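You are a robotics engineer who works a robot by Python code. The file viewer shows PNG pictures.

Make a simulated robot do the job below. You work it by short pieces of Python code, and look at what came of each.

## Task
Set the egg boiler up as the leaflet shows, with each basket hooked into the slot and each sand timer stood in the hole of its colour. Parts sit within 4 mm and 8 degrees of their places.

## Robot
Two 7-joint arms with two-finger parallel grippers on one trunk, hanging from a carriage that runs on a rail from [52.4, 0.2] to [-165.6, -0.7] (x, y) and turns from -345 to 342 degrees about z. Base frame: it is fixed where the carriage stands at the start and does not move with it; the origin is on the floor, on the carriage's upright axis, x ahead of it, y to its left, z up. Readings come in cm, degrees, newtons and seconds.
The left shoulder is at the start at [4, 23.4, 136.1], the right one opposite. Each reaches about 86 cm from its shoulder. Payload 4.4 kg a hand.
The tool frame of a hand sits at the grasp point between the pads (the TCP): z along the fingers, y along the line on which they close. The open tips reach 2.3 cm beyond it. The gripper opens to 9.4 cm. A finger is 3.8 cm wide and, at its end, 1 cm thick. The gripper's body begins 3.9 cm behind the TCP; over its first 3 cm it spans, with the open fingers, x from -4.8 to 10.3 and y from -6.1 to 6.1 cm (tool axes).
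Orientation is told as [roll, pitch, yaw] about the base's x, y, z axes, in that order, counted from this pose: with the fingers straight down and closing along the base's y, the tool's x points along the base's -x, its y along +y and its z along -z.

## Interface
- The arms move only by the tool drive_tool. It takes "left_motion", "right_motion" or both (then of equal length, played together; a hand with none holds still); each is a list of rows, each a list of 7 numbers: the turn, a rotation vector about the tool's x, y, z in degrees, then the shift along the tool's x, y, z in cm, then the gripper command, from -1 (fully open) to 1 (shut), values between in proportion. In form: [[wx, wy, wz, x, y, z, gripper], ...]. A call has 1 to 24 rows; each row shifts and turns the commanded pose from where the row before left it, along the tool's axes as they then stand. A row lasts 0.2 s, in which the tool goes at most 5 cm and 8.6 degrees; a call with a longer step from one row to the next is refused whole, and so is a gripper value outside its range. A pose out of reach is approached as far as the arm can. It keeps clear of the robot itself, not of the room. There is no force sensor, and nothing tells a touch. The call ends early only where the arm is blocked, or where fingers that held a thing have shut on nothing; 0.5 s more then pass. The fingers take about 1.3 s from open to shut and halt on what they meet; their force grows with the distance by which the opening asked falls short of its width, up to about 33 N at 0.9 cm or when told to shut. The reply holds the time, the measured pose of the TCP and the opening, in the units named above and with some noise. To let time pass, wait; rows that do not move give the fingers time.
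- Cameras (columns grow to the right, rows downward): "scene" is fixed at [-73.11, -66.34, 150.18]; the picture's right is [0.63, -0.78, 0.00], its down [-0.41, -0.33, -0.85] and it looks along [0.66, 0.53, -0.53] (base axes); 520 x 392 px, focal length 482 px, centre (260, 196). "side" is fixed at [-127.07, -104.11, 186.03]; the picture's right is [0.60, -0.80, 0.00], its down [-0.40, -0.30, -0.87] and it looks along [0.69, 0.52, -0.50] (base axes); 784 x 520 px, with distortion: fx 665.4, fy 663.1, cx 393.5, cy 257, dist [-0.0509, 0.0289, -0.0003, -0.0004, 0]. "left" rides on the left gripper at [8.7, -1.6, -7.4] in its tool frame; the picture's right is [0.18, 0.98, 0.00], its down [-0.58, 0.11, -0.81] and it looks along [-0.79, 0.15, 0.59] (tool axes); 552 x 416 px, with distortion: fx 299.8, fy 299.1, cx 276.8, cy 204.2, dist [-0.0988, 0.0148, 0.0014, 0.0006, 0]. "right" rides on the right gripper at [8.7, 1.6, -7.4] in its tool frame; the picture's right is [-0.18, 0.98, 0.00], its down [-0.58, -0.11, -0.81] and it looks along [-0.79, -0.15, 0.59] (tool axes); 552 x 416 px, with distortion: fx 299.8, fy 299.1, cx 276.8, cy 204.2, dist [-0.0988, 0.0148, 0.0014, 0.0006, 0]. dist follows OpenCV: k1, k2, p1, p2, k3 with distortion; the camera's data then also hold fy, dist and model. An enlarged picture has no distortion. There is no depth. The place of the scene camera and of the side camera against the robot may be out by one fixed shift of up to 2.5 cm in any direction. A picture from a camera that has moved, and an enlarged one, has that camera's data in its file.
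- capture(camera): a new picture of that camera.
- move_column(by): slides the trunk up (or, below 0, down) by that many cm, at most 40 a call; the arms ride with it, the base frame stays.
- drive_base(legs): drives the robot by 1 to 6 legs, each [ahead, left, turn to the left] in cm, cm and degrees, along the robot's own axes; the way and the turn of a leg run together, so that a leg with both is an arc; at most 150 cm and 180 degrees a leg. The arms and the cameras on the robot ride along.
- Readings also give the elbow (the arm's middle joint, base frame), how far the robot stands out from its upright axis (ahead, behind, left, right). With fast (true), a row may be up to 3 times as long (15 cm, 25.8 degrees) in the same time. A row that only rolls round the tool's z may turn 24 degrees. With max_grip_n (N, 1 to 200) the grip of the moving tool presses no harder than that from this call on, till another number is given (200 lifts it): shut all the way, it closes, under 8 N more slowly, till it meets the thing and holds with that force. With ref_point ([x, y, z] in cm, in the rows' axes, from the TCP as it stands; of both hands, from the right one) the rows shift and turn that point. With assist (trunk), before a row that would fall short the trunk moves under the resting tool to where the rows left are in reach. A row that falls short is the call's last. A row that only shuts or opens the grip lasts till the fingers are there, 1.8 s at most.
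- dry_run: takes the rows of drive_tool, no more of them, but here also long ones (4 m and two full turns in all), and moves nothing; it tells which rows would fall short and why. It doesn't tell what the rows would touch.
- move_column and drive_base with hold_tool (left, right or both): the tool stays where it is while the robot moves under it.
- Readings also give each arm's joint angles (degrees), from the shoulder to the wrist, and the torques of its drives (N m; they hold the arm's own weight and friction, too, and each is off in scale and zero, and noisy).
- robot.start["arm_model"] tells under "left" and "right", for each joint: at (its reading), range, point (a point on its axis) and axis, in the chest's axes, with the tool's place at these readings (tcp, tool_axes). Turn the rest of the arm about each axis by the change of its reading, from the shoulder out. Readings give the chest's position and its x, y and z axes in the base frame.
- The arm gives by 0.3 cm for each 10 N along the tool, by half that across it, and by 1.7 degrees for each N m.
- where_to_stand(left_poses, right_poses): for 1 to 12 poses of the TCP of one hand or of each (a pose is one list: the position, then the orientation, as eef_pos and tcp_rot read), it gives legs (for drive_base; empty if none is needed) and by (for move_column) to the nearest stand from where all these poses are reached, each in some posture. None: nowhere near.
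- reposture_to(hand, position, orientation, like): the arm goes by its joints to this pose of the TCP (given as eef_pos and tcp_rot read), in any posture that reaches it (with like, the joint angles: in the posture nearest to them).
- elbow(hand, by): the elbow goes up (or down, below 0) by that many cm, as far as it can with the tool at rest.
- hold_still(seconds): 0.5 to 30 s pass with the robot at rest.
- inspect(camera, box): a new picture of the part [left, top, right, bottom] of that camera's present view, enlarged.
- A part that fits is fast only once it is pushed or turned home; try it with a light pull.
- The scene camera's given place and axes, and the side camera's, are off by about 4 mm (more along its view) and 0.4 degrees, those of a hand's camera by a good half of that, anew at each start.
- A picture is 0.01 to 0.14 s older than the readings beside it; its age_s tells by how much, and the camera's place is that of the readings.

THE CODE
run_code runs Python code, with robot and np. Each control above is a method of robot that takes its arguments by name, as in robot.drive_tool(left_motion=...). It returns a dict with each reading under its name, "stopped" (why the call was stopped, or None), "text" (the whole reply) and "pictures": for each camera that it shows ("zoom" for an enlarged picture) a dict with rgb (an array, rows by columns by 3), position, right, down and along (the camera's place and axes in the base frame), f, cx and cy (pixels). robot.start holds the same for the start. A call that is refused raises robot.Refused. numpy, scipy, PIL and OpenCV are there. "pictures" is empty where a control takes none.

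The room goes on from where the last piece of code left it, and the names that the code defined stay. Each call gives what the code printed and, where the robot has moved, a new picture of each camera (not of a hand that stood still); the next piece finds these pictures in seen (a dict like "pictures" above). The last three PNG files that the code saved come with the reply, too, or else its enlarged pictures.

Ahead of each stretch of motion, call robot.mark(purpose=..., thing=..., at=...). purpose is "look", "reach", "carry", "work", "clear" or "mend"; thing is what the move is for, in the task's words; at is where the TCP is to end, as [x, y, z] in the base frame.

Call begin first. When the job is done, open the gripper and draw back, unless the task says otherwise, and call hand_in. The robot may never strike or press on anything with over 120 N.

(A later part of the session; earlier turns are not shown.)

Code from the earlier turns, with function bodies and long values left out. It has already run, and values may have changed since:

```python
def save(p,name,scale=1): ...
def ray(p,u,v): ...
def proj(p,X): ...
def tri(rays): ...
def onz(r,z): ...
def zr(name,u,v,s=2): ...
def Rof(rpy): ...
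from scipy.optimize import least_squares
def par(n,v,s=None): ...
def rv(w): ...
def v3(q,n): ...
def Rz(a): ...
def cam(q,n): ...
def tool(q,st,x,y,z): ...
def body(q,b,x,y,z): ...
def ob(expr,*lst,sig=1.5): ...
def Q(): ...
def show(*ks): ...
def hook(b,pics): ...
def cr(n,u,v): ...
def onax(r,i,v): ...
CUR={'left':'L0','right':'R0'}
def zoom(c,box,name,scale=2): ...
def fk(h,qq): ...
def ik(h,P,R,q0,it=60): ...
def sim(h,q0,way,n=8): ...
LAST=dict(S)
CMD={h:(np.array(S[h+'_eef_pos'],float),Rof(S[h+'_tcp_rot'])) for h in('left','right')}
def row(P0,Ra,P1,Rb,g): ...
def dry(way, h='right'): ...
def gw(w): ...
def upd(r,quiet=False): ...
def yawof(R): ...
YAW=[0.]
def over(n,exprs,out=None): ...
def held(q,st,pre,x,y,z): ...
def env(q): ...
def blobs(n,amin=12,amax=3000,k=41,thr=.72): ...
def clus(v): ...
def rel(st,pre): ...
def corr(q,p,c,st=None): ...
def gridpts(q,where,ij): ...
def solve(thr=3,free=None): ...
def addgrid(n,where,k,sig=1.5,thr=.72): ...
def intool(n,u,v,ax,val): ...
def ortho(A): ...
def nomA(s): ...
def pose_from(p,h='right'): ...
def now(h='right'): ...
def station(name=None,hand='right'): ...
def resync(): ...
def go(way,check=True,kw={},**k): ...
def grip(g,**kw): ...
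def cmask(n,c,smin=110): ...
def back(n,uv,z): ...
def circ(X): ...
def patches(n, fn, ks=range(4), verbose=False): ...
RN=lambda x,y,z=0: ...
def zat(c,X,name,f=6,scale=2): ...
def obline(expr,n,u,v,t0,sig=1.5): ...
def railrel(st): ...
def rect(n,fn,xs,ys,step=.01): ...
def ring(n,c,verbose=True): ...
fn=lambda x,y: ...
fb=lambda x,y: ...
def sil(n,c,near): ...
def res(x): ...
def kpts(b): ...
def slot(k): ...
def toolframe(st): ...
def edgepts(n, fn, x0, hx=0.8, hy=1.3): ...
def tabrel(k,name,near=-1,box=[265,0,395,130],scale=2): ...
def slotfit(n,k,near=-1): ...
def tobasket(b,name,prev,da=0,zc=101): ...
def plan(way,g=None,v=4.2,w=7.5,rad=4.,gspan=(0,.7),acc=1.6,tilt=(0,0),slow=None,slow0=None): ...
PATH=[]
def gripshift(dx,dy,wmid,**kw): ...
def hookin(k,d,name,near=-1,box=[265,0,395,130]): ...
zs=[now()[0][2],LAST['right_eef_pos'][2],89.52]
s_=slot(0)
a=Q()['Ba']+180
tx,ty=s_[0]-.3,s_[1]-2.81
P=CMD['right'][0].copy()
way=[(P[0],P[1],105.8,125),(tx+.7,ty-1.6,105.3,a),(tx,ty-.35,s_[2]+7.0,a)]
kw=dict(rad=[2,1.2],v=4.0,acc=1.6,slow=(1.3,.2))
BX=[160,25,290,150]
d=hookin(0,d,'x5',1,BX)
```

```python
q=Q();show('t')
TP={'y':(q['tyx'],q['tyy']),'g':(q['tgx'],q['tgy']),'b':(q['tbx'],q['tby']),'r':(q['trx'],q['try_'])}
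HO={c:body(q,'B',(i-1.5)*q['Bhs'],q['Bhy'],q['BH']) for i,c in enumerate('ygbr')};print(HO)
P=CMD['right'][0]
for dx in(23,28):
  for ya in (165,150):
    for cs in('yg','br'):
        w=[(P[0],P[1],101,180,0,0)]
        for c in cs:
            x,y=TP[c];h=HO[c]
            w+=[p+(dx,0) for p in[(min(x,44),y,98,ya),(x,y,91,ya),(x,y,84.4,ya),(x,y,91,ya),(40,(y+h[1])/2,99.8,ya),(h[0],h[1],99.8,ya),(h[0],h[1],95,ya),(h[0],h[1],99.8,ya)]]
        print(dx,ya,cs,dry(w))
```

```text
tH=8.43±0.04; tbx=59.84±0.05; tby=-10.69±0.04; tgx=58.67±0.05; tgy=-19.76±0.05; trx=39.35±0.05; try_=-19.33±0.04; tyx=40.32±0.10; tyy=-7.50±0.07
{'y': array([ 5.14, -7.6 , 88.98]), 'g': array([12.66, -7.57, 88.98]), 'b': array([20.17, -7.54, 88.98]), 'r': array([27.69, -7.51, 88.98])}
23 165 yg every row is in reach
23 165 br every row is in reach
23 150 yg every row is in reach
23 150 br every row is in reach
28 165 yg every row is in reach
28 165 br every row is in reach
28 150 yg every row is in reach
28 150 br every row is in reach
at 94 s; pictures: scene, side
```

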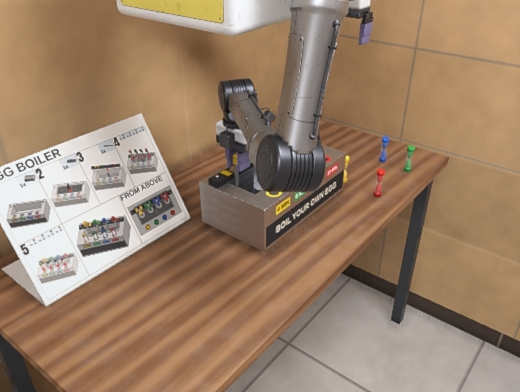

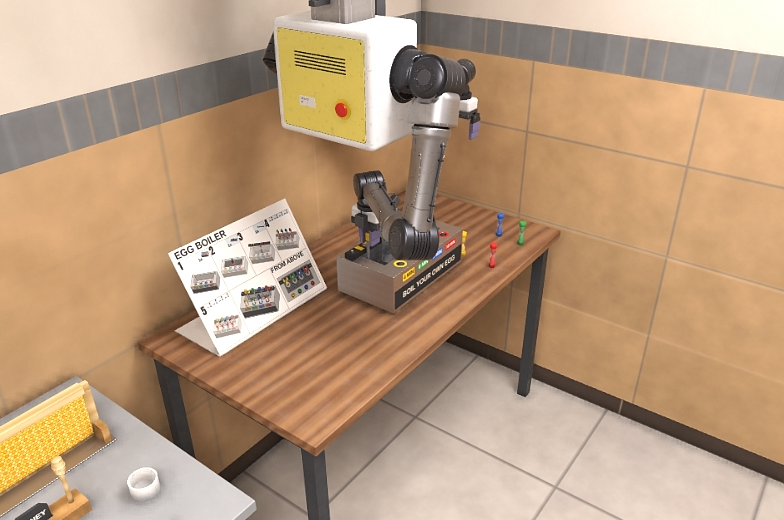

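```python
P=CMD['right'][0].copy()
robot.mark(purpose='clear',thing='yellow basket',at=[9,-3,101.5])
grip(gw(4.6))
go([(P[0],P[1],101.5,YAW[0]),(9,-3,101.5,172)],rad=2.2,v=3.5)
x,y=TP['y']
robot.mark(purpose='reach',thing='yellow sand timer',at=[x,y,84.4])
c0,A0=np.array(LAST['chest position']),np.array(LAST['chest axes']).T
r=robot.drive_base(legs=[[26,0,0]]);upd(r);assert not r['stopped']
c1,A1=np.array(LAST['chest position']),np.array(LAST['chest axes']).T
da=np.degrees(np.arctan2(A1[1,0],A1[0,0])-np.arctan2(A0[1,0],A0[0,0]));D=Rz(da);c1[2]=c0[2]
CMD['right']=(c1+D@(CMD['right'][0]-c0),D@CMD['right'][1]);YAW[0]+=da;print(da,CMD['right'][0],now()[0])
go([(x+.1,y,98,168),(x+.1,y,89.2,168)],rad=4,v=3.6,g=gw(4.8))
st=station()
zoom('right',[170,0,390,170],'y1');over('y1',['W(tyx,tyy,zt+tH)','W(tyx,tyy,zt+tH/2)'])
zat('scene',slot(1.2),'y2',f=5)
```

```text
R52 grip t 94.6 w 4.64 at [ 4.71  3.16 94.86] err [-0.15 -0.03 -0.03] None tq [-1.83, -5.85, -2.39, 7.07, 0.18, 0.17, -0.05]
R53 t 96.2 rows 6 at [  9.11  -3.2  101.33] [ -0.16  -0.02 172.15] err [ 0.11 -0.2  -0.17] w 4.64 | q [-17.5, 9.0, -49.9, 127.5, -8.0, -109.2, -124.5] elbow [-12.11, -27.05, 110.02] chest z 146.14 tq [-0.82, -3.97, -1.61, 6.58, 0.02, 0.07, -0.07]
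t 98.3 stopped None | pos [35.14, -3.06, 101.51] rot [-0.1, -0.1, 172.0] w 4.64 | q [-17.5, 8.9, -50.0, 127.5, -8.1, -109.2, -124.5] elbow [14.06, -26.88, 109.95] | chest [19.29, 0.09, 146.21] [19.24, -0.41, -0.2] L [63.76, -5.3, 120.55] [54.25, 23.25, 124.44]
-0.1718861353395998 [ 35.11  -2.92 101.5 ] [ 35.04  -3.18 101.42]
R55 t 100.3 rows 7 at [40.32 -7.56 89.05] [  0.04  -0.1  167.96] err [-0.11 -0.06 -0.15] w 4.64 | q [-14.6, 12.2, -40.3, 106.7, -0.3, -87.9, -126.2] elbow [16.41, -29.27, 110.02] chest z 146.18 tq [1.01, -2.53, -0.32, 6.91, 0.04, -0.03, -0.04]
y1 W(tyx,tyy,zt+tH) 530.4 574.7
y1 W(tyx,tyy,zt+tH/2) 530.6 361.5
at 100 s; pictures: scene, right, left, side, y1.png, y2.png
```

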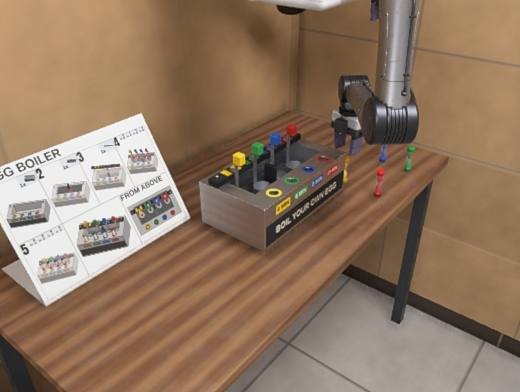

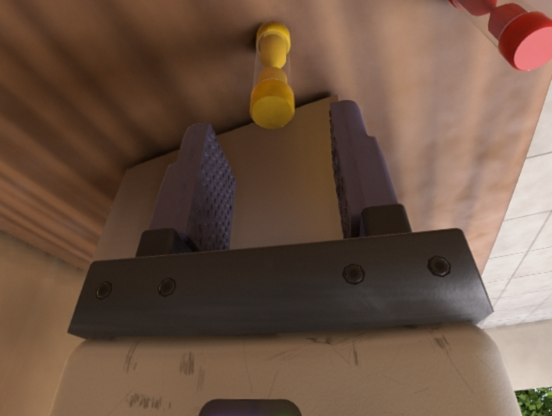

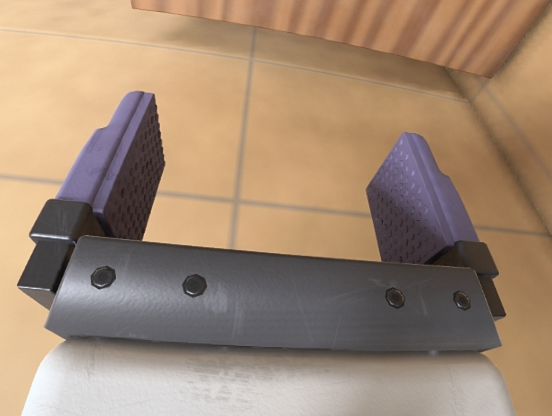

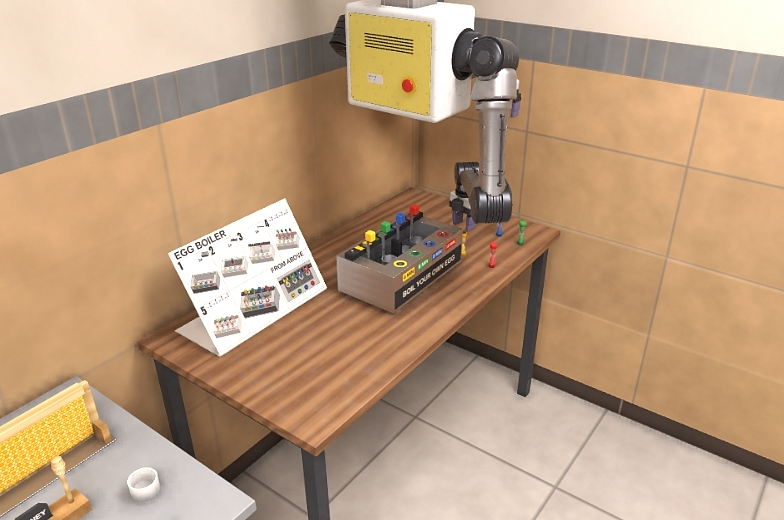

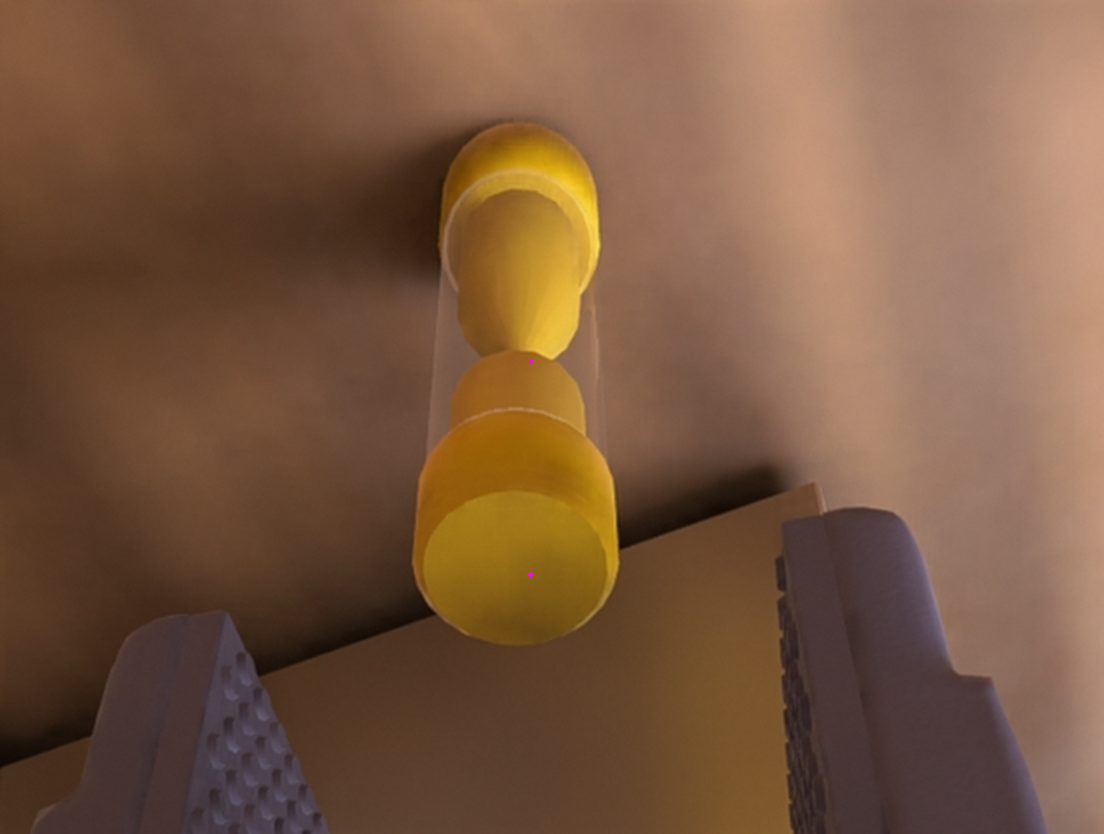

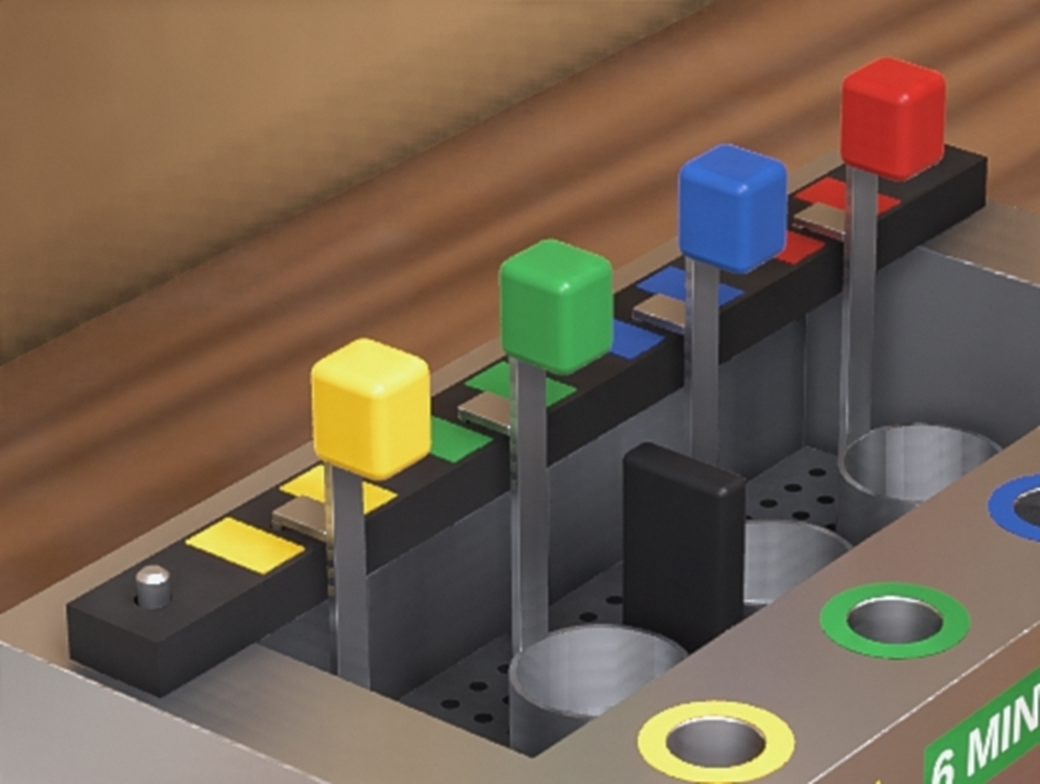

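```python
q=Q();ztop=q['zt']+q['tH']
c,r_=circ(back('y1',np.array([(424.,567),(514,491),(604,565),(514,644),(450,514),(578,511),(452,623),(578,621)]),ztop));O,A=toolframe(st)
print(c,r_,'rel',c-O[:2]);print('cap r',np.linalg.norm(np.diff(back('y1',np.array([(413.,548),(619,548)]),ztop-.4),axis=0))/2)
P=CMD['right'][0].copy();d=c-O[:2]
go([(P[0]+d[0],P[1]+d[1],84.6,YAW[0])],v=2.2,g=gw(4))
st=station();zoom('right',[170,30,390,230],'y3');over('y3',[f"T('{st}',0,0,{z})" for z in(0,4.2)])
```

```text
[40.43 -7.36] 0.958151259576103 rel [0.11 0.2 ]
cap r 1.106229451391836
R56 t 101.6 rows 5 at [40.3  -7.53 84.55] [  0.04  -0.21 167.91] err [-0.24 -0.24 -0.05] w 4.03 | q [-13.0, 11.4, -41.0, 97.2, 0.0, -80.2, -125.6] elbow [17.42, -28.51, 109.0] chest z 146.18 tq [2.23, -3.19, -0.84, 6.79, 0.1, 0.15, -0.01]
y3 T('R56',0,0,0) 539.2 661.8
y3 T('R56',0,0,4.2) 538.7 387.7
at 102 s; pictures: scene, right, side, y3.png
```

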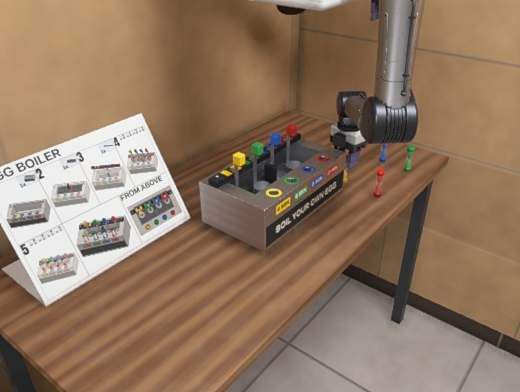

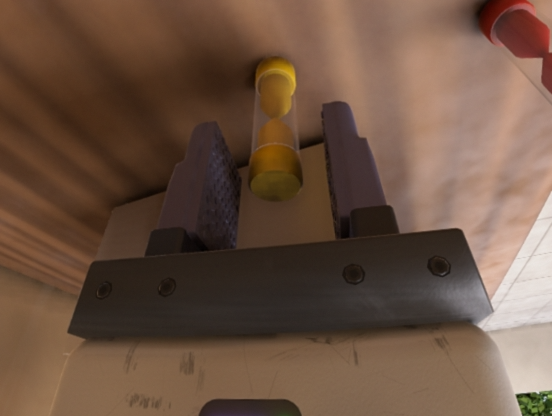

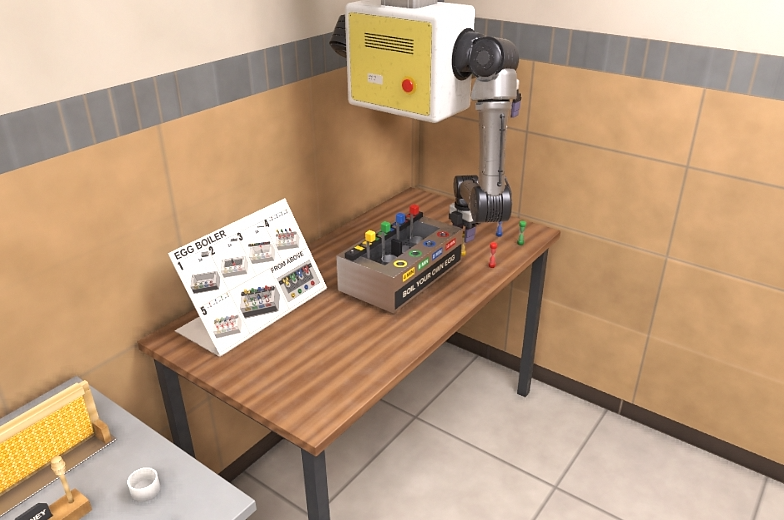

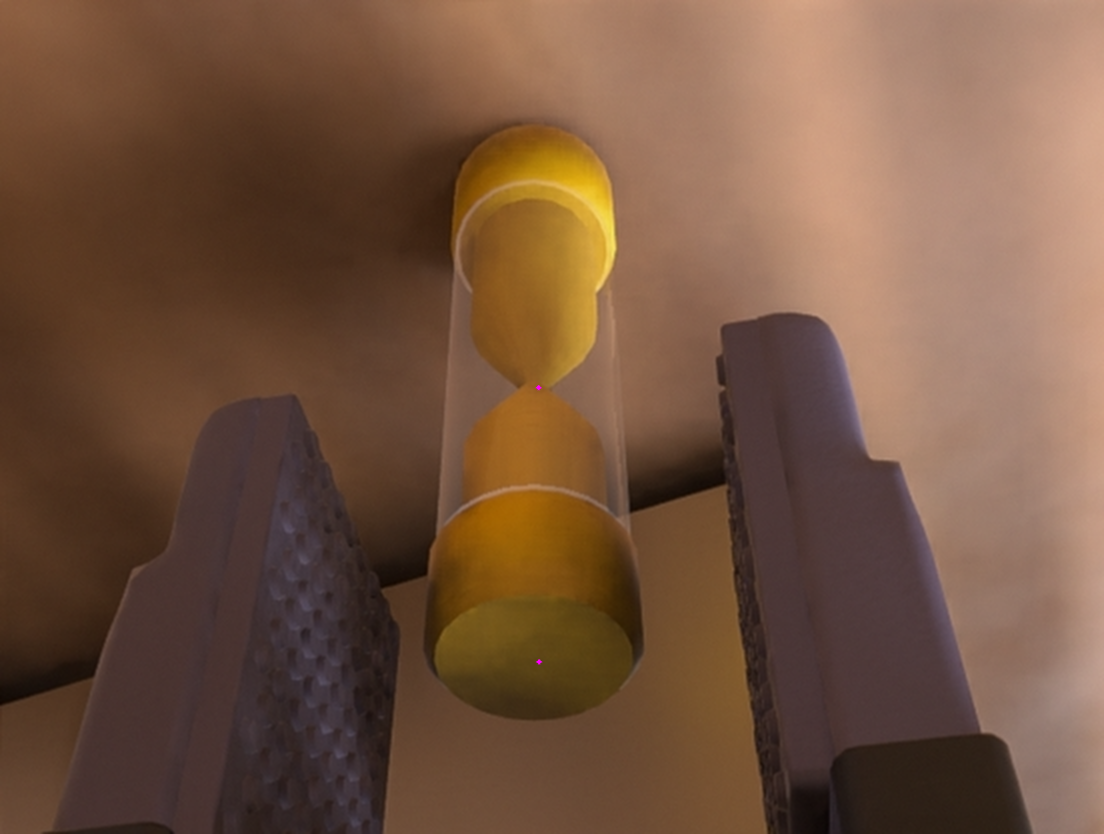

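```python
CMD['right']=(CMD['right'][0]+np.array([-.1,-.12,-.08]),CMD['right'][1])
grip(1,max_grip_n=15)
st=station();zoom('right',[170,30,390,230],'y4',0)
h=HO['y'];P=CMD['right'][0].copy()
robot.mark(purpose='carry',thing='yellow sand timer',at=[h[0],h[1],95.2])
go([(P[0],P[1],100.5,YAW[0]),(h[0],h[1],100.3,YAW[0]),(h[0],h[1],98.1,YAW[0])],rad=[2.5,1.1],v=4.4,acc=1.8,slow=(1.3,.3))
st=station();zoom('right',[170,30,390,230],'y5');over('y5',[f"T('{st}',0,0,{z})" for z in(0,4.2)])
zat('scene',h+np.array([0,0,3]),'y6',f=8);over('y6',[f"T('{st}',0,0,{z})" for z in(4.3,8.5)]+[h])
zoom('right',[215,15,335,125],'y7',0);ring('y7','y')
```

```text
R57 grip t 103.1 w 2.14 at [40.31 -7.52 84.54] err [-0.13 -0.11  0.02] None tq [1.75, -2.77, -0.45, 6.82, 0.11, 0.1, -0.02]
R58 t 106.6 rows 16 at [ 5.27 -7.82 98.22] [  0.07  -0.15 167.89] err [ 0.13 -0.22  0.12] w 2.12 | q [-49.2, 28.1, -67.8, 121.9, -36.3, -79.6, -94.6] elbow [-1.9, -38.42, 122.92] chest z 146.22 tq [-11.56, -0.29, -5.3, 5.52, 0.2, 0.11, -0.1]
y5 T('R58',0,0,0) 539.1 661.8
y5 T('R58',0,0,4.2) 538.6 387.7
y6 T('R58',0,0,4.3) 544.7 273.9
y6 T('R58',0,0,8.5) 541.0 518.0
y7 y off 0.158 -0.059 r 1.890 n 867 [543.97 398.14]
at 107 s; pictures: scene, right, side, y5.png, y6.png
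```

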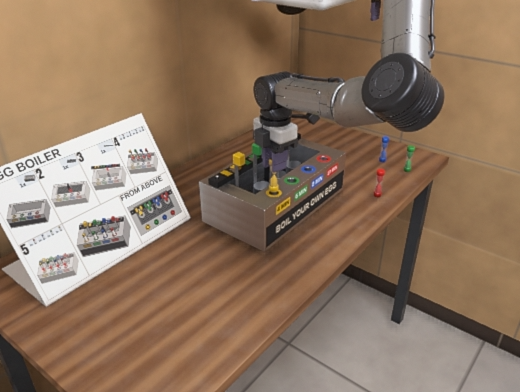

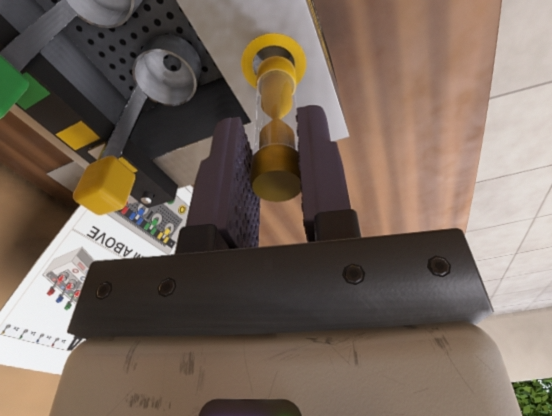

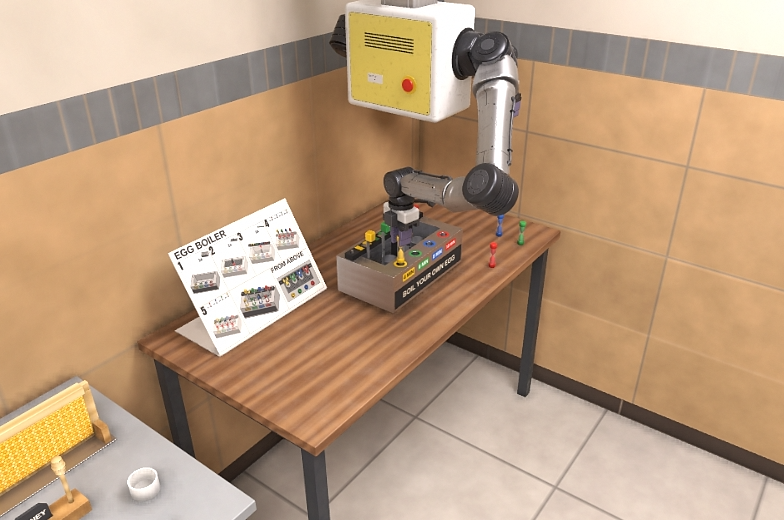

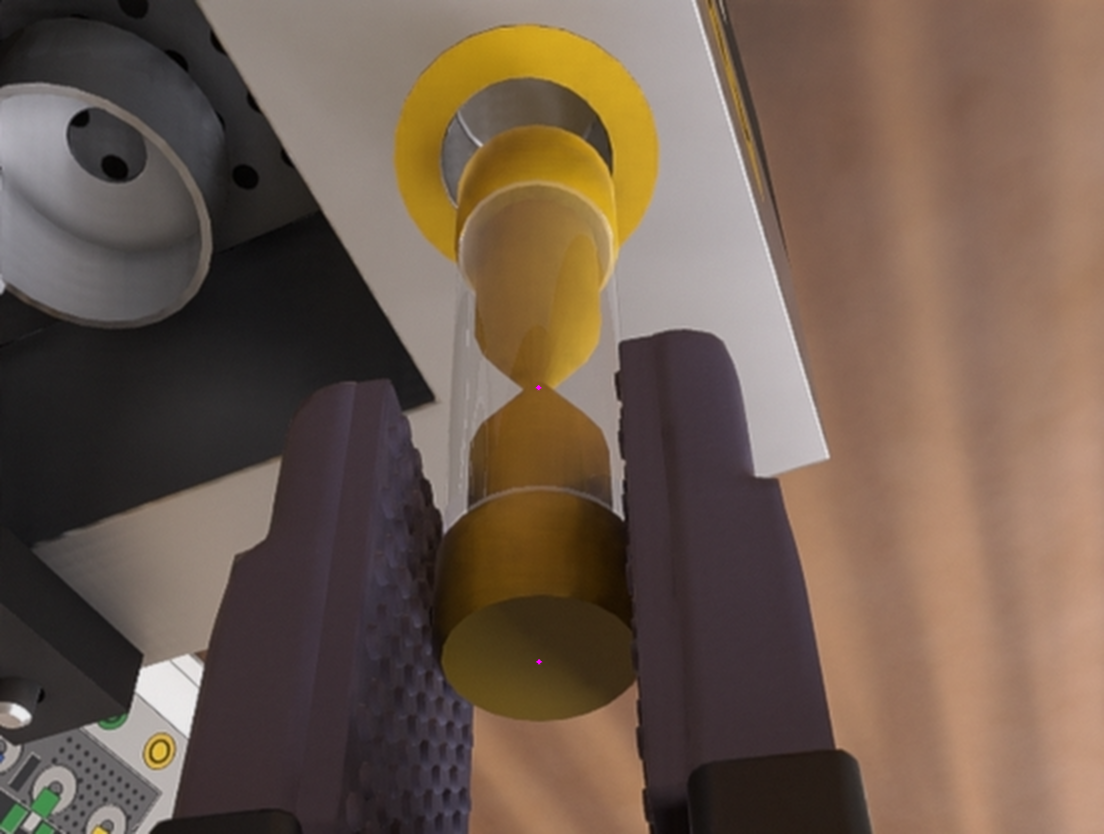

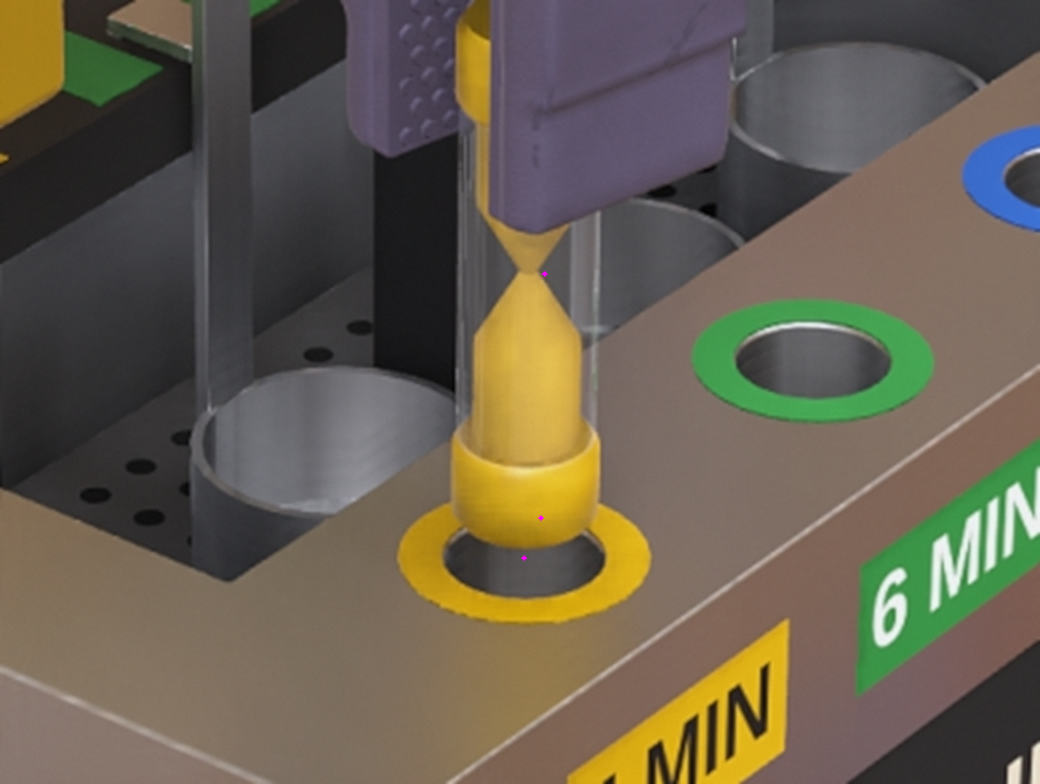

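```python
def timerrel(c,hand_waist,scene_waist=None,zw=4.3):
    st=CUR['right'];q=Q();O,A=toolframe(st);h=HO[c]
    zoom('right',[215,15,335,125],'tr'+c,0);_,(n,u,v)=ring('tr'+c,c)
    o,dr=cr(n,u,v);wt=intool(*hand_waist,2,zw);bot=O+A@(wt+[0,0,q['tH']/2])
    def res(d):
        r=[np.cross(h+[0,0,.02]-(o+d),dr)/.02,d/.1]
        if scene_waist:
            o2,d2=cr(*scene_waist);r.append(np.cross(O+A@wt+d-o2,d2)/.04)
        return np.concatenate(r)
    d=least_squares(res,np.zeros(3)).x;print('in hand',wt,'pose err',d,'bottom-hole',bot+d-h);return bot+d-h
def timerin(c,d):
    P=CMD['right'][0].copy()
    go([(P[0]-.9*d[0],P[1]-.9*d[1],P[2]-d[2]+.35,YAW[0]),(P[0]-.9*d[0],P[1]-.9*d[1],P[2]-d[2]-.55,YAW[0])],v=.45,rad=.1,acc=.6)
d=timerrel('y',('y5',539,386),('y6',529,270))
timerin('y',d)
st=station();zoom('right',[170,30,390,230],'y8');zat('scene',h+np.array([0,0,3]),'y9',f=8)
```

```text
try y off 0.158 -0.060 r 1.890 n 868 [543.99 398.14]
in hand [-0.05 -0.01  4.3 ] pose err [-0.12  0.06  0.08] bottom-hole [-0.06 -0.15  0.81]
R59 t 108.0 rows 5 at [ 5.21 -7.61 96.96] [  0.1   -0.15 167.96] err [ 0.01 -0.14  0.22] w 2.12 | q [-48.2, 27.7, -67.3, 119.8, -35.3, -78.2, -94.2] elbow [-1.55, -37.91, 122.09] chest z 146.22 tq [-11.49, 0.13, -5.66, 5.59, 0.13, 0.04, -0.02]
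at 108 s; pictures: scene, right, side, y8.png, y9.png
```

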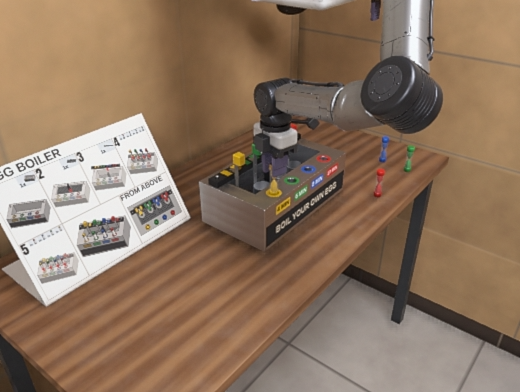

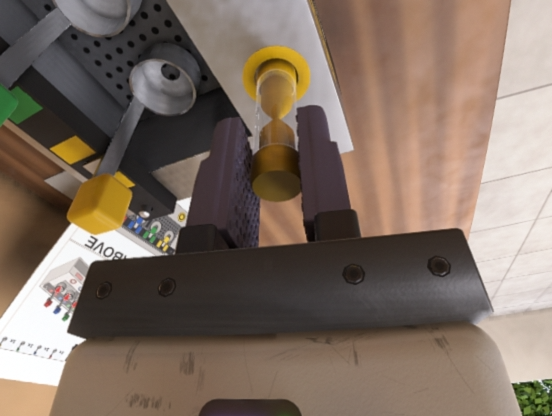

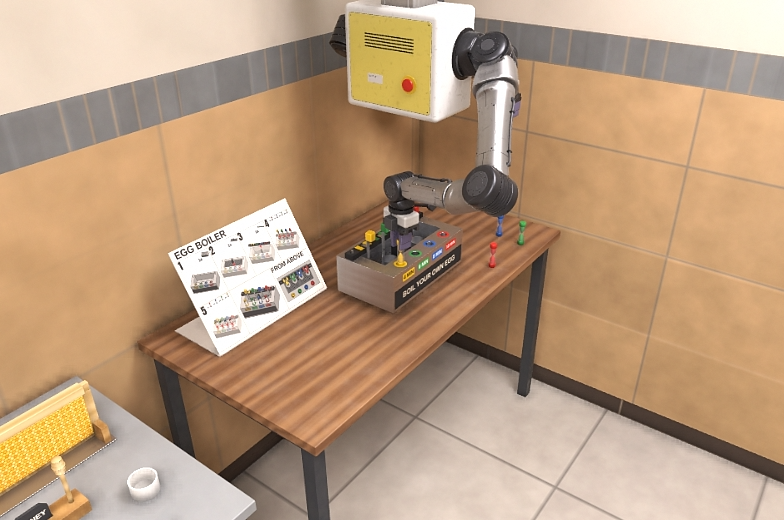

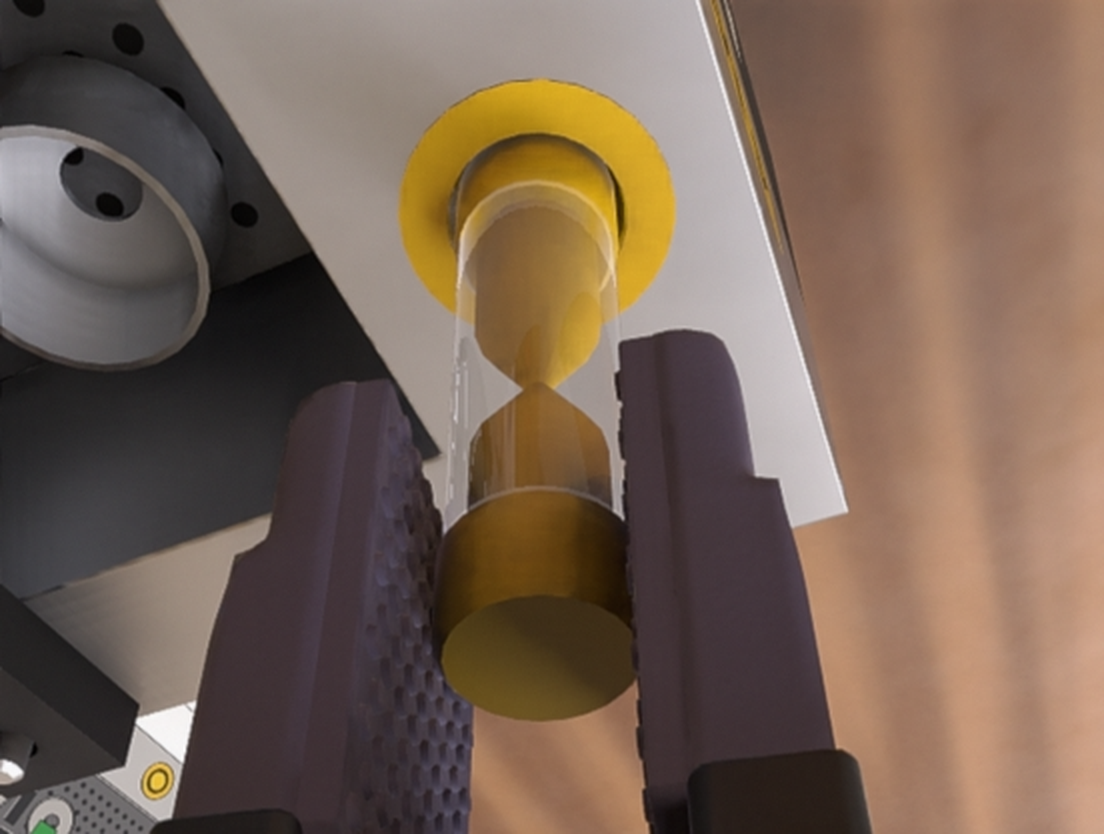

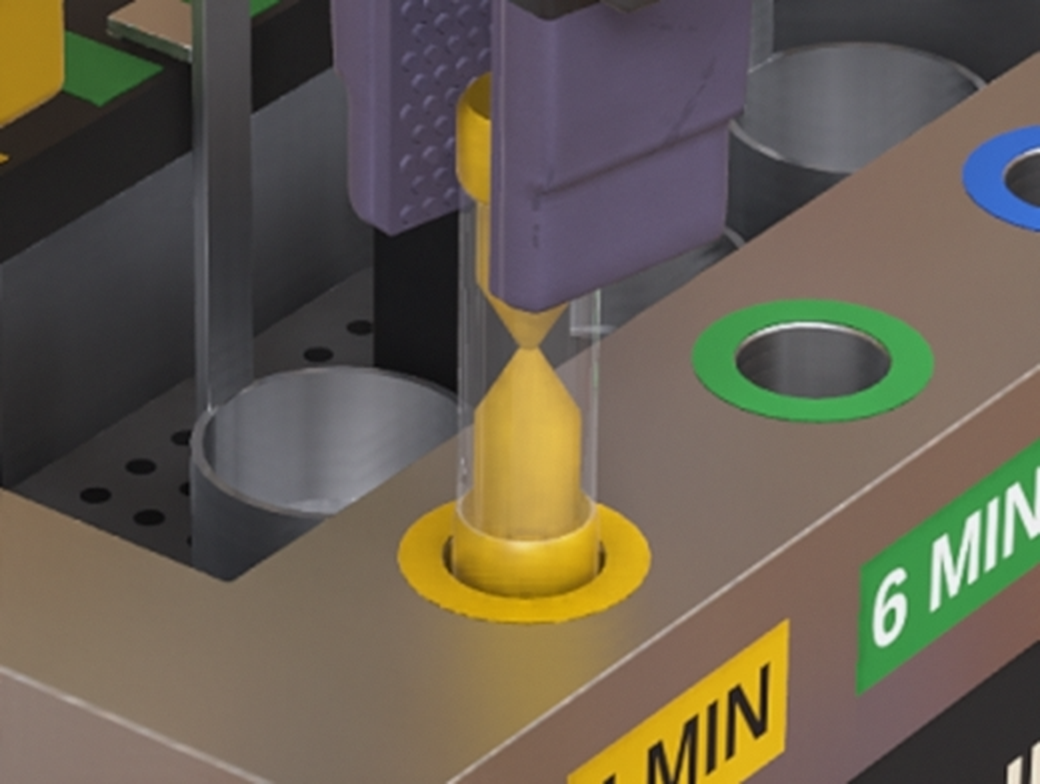

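```python
P=CMD['right'][0].copy()
go([(P[0],P[1],P[2]-1.78,YAW[0])],v=.7,acc=1)
st=station();zoom('right',[170,30,390,230],'y8');zat('scene',h+np.array([0,0,3]),'y9',f=8)
over('y9',[h+np.array([0,0,Q()['tH']/2-dd]) for dd in(2,2.5)])
```

```text
R60 t 108.9 rows 4 at [ 5.36 -7.65 95.18] [  0.05  -0.05 167.85] err [ 0.16 -0.18  0.21] w 2.12 | q [-47.0, 27.2, -66.8, 116.9, -34.3, -76.3, -93.5] elbow [-1.06, -37.96, 121.57] chest z 146.24 tq [-9.87, 0.05, -4.75, 3.13, 0.24, 0.13, 0.02]
at 109 s; pictures: scene, right, side, y8.png, y9.png
```

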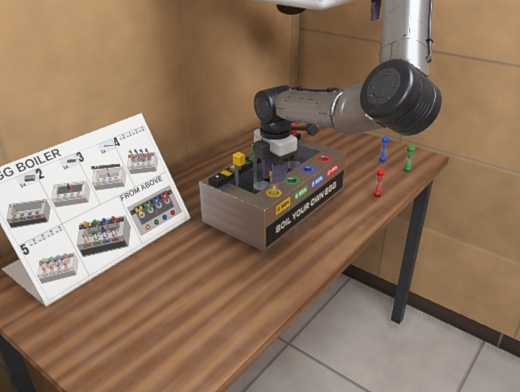

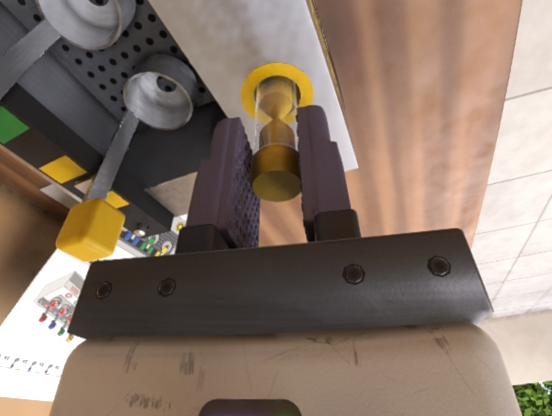

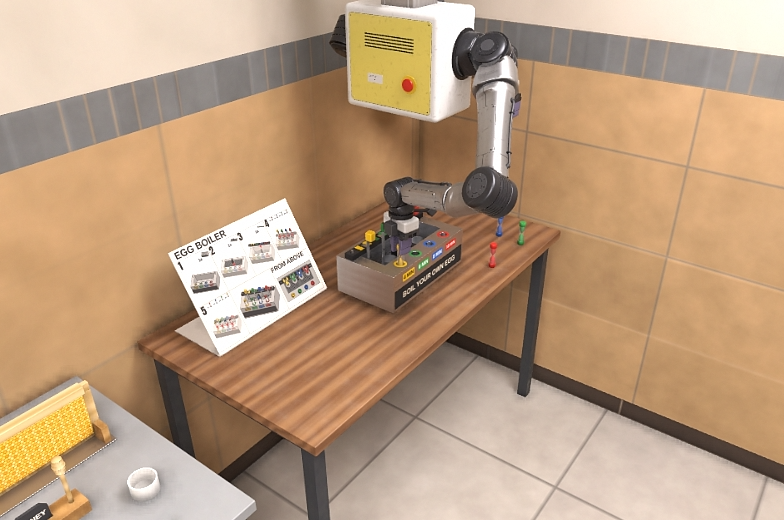

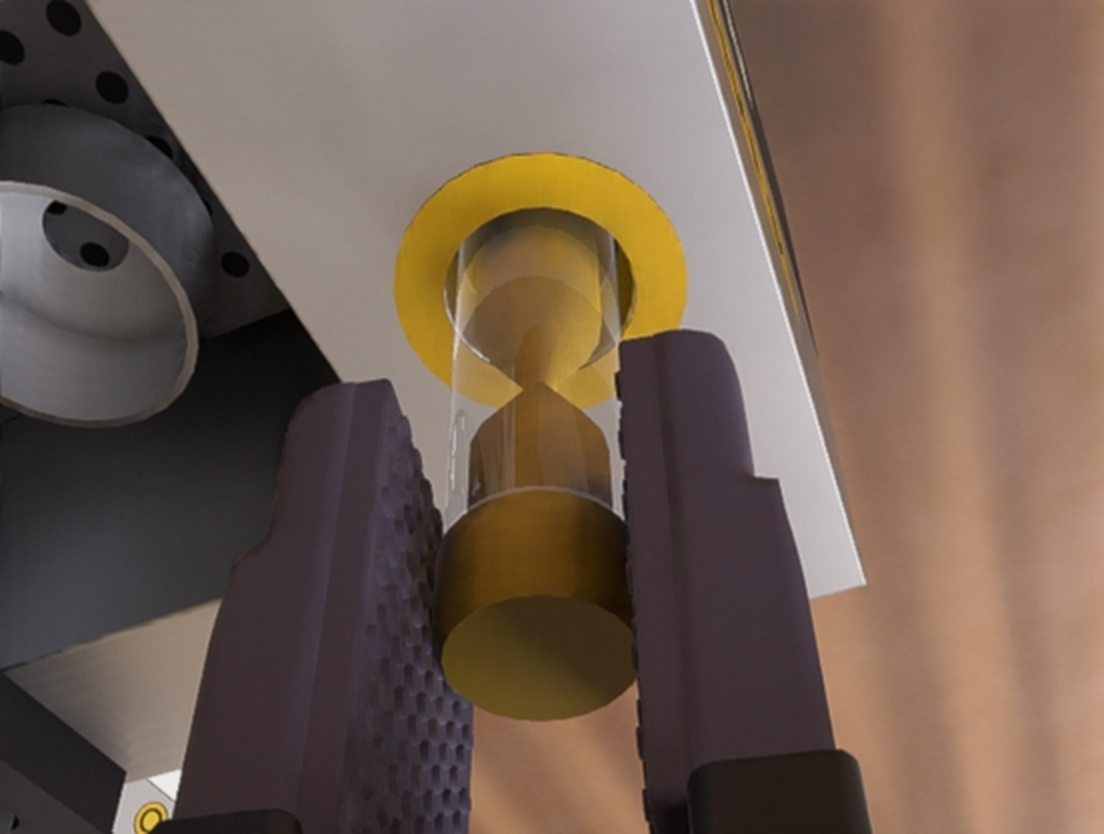

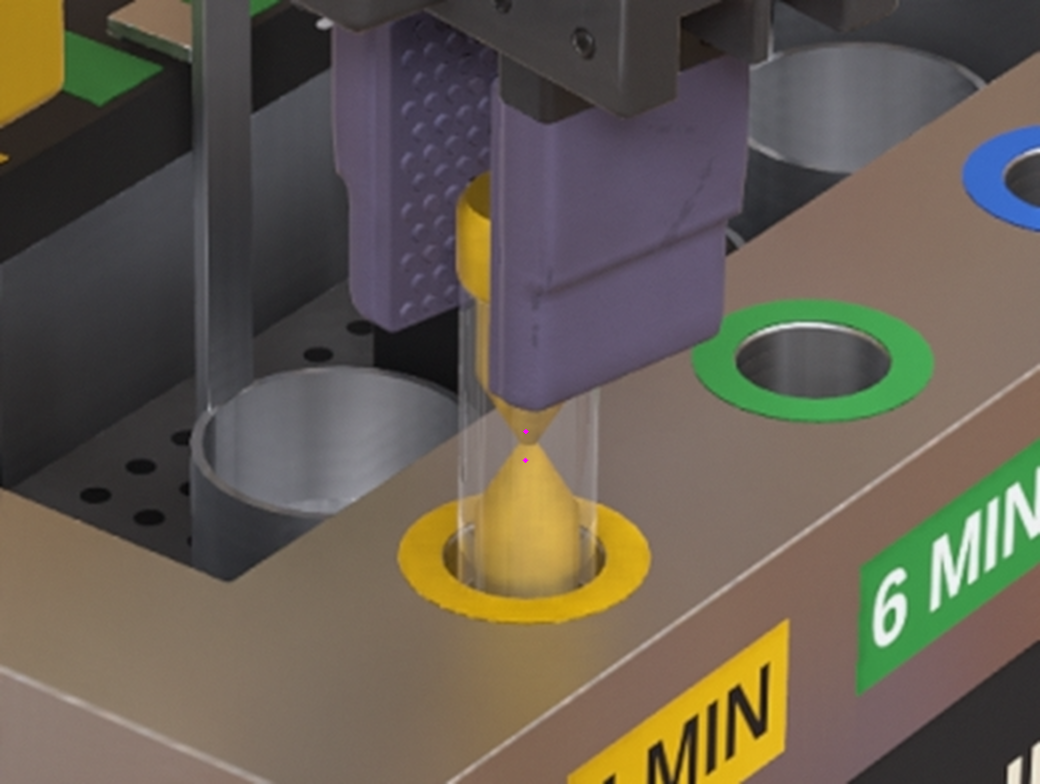

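```python
NM=dict(y='yellow',g='green',b='blue',r='red')
def totimer(c,prev):
    P=CMD['right'][0].copy();x,y=TP[c]
    robot.mark(purpose='clear',thing=NM[prev]+' sand timer',at=[P[0],P[1],100.5])
    grip(gw(4.4))
    robot.mark(purpose='reach',thing=NM[c]+' sand timer',at=[x,y,84.5])
    go([(P[0],P[1],101,YAW[0]),(x,y,93,YAW[0]),(x,y,84.5,YAW[0])],g=gw(5),rad=[2.4,4],v=4.4,acc=1.8,slow=(1.8,.3))
    st=station();zoom('right',[170,30,390,230],c+'t1');over(c+'t1',[f"T('{st}',0,0,{z})" for z in(0,4.2)])
totimer('g','y')
zat('scene',HO['y']+np.array([0,0,3]),'y10',f=8)
```

```text
R61 grip t 109.9 w 4.39 at [ 5.26 -7.57 95.16] err [ 0.06 -0.1   0.2 ] None tq [-11.6, 0.74, -5.43, 5.44, 0.15, 0.11, -0.04]
R62 t 114.3 rows 19 at [ 58.66 -19.78  84.46] [  0.06  -0.2  168.08] err [-0.02 -0.02 -0.04] w 4.98 | q [9.2, 20.0, -36.6, 80.0, 22.3, -76.8, -137.6] elbow [31.69, -34.5, 111.02] chest z 146.07 tq [9.3, 2.07, 2.79, 6.23, 0.12, 0.05, 0.01]
gt1 T('R62',0,0,0) 539.2 661.8
gt1 T('R62',0,0,4.2) 538.6 387.6
at 114 s; pictures: scene, right, side, gt1.png, y10.png
```

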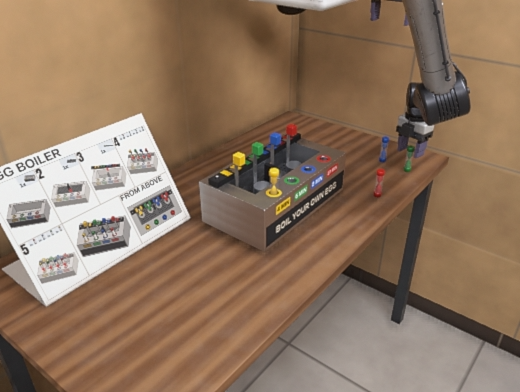

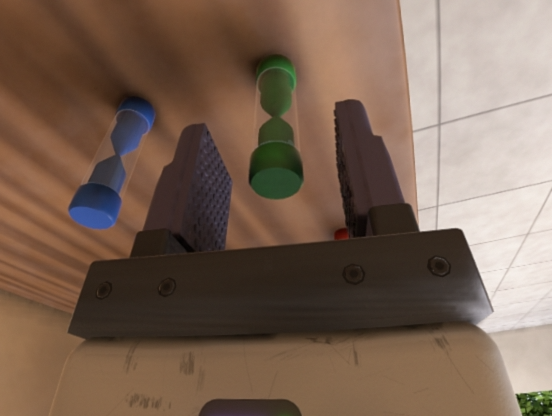

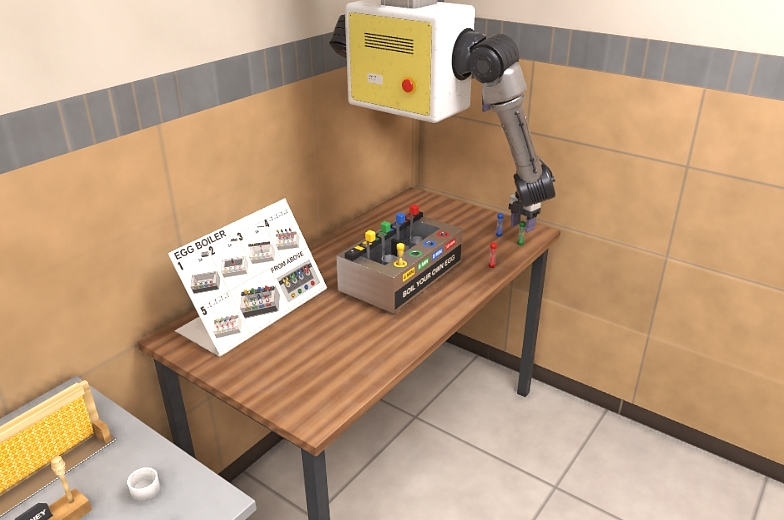

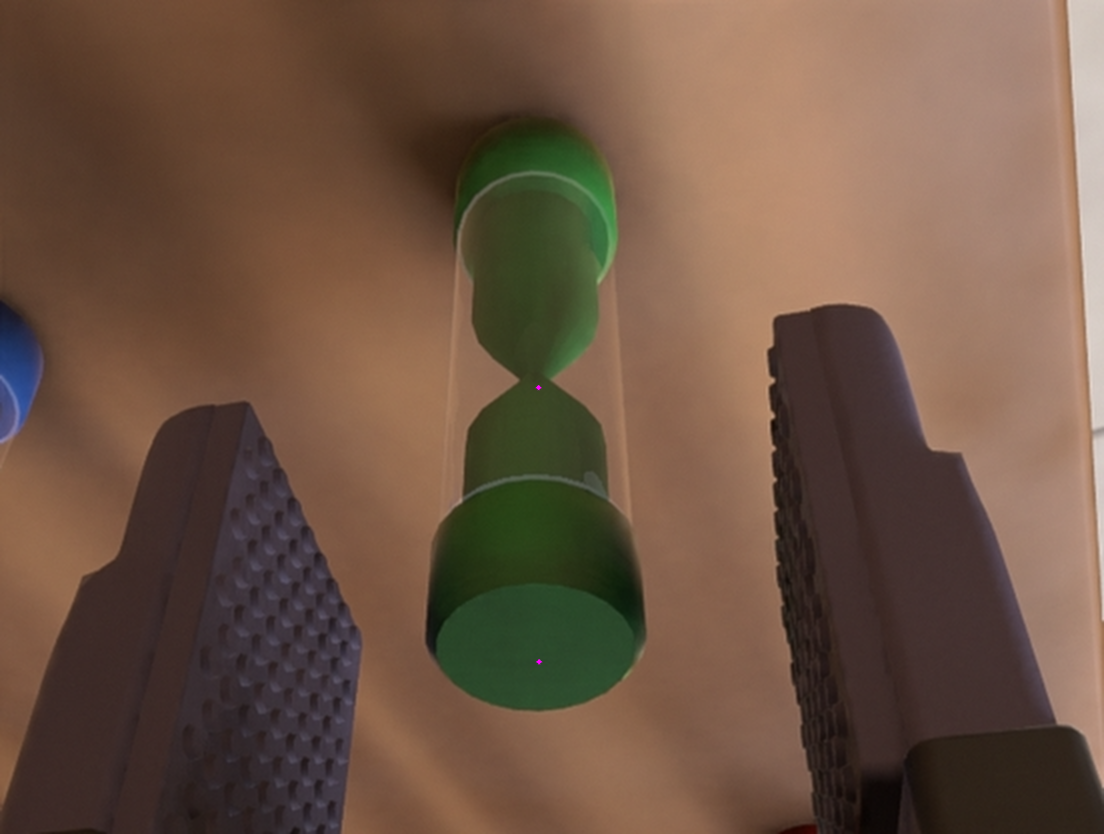

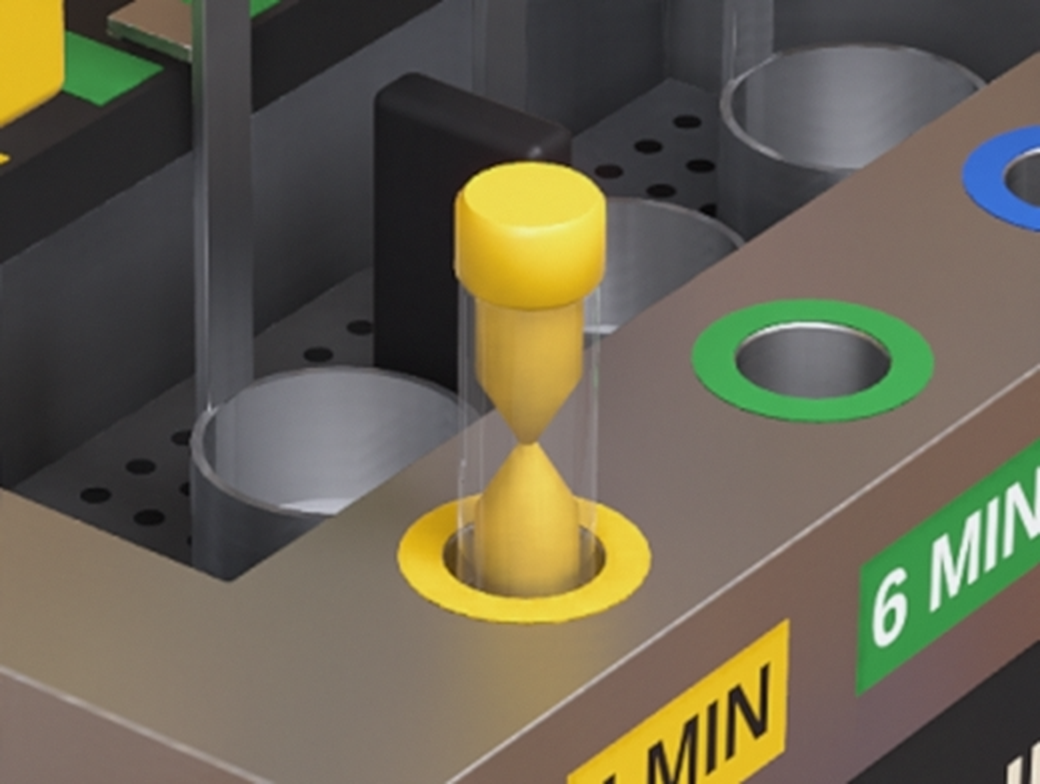

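```python
def carrytimer(c):
    grip(1);zg=np.mean([now()[0][2],LAST['right_eef_pos'][2],CMD['right'][0][2]])
    h=HO[c];P=CMD['right'][0].copy();a=YAW[0]
    robot.mark(purpose='carry',thing=NM[c]+' sand timer',at=[h[0],h[1],95.2])
    if P[0]>48:
        f=(P[0]-42)/(P[0]-h[0]);way=[(P[0],P[1],92,a),(42,P[1]+(h[1]-P[1])*f,100,a)];rad=[3.5,5,1.1]
    else: way=[(P[0],P[1],100.3,a)];rad=[3,1.1]
    go(way+[(h[0],h[1]+.08,100.2,a),(h[0],h[1]+.08,98.05,a)],rad=rad,v=4.4,acc=1.8,slow=(1.3,.3))
    st=station();zoom('right',[170,30,390,230],c+'t2');over(c+'t2',[f"T('{st}',0,0,4.2)"])
    zat('scene',h+np.array([0,0,3]),c+'t3',f=8);return zg-Q()['zt']-Q()['tH']/2
zw=carrytimer('g');print(zw)
```

```text
R63 grip t 116.7 w 2.12 at [ 58.66 -19.78  84.46] err [-0.02 -0.02 -0.04] None tq [9.74, 2.48, 3.06, 6.22, 0.15, 0.08, -0.03]
R64 t 120.7 rows 18 at [12.64 -7.56 98.23] [  0.08  -0.28 167.99] err [-0.02 -0.07  0.18] w 2.12 | q [-39.8, 27.6, -66.6, 127.4, -26.3, -87.3, -99.8] elbow [2.19, -38.16, 118.92] chest z 146.12 tq [-8.54, -0.16, -4.1, 6.59, 0.11, 0.02, -0.01]
gt2 T('R64',0,0,4.2) 538.6 387.7
4.271474371456755
at 121 s; pictures: scene, right, side, gt2.png, gt3.png
```

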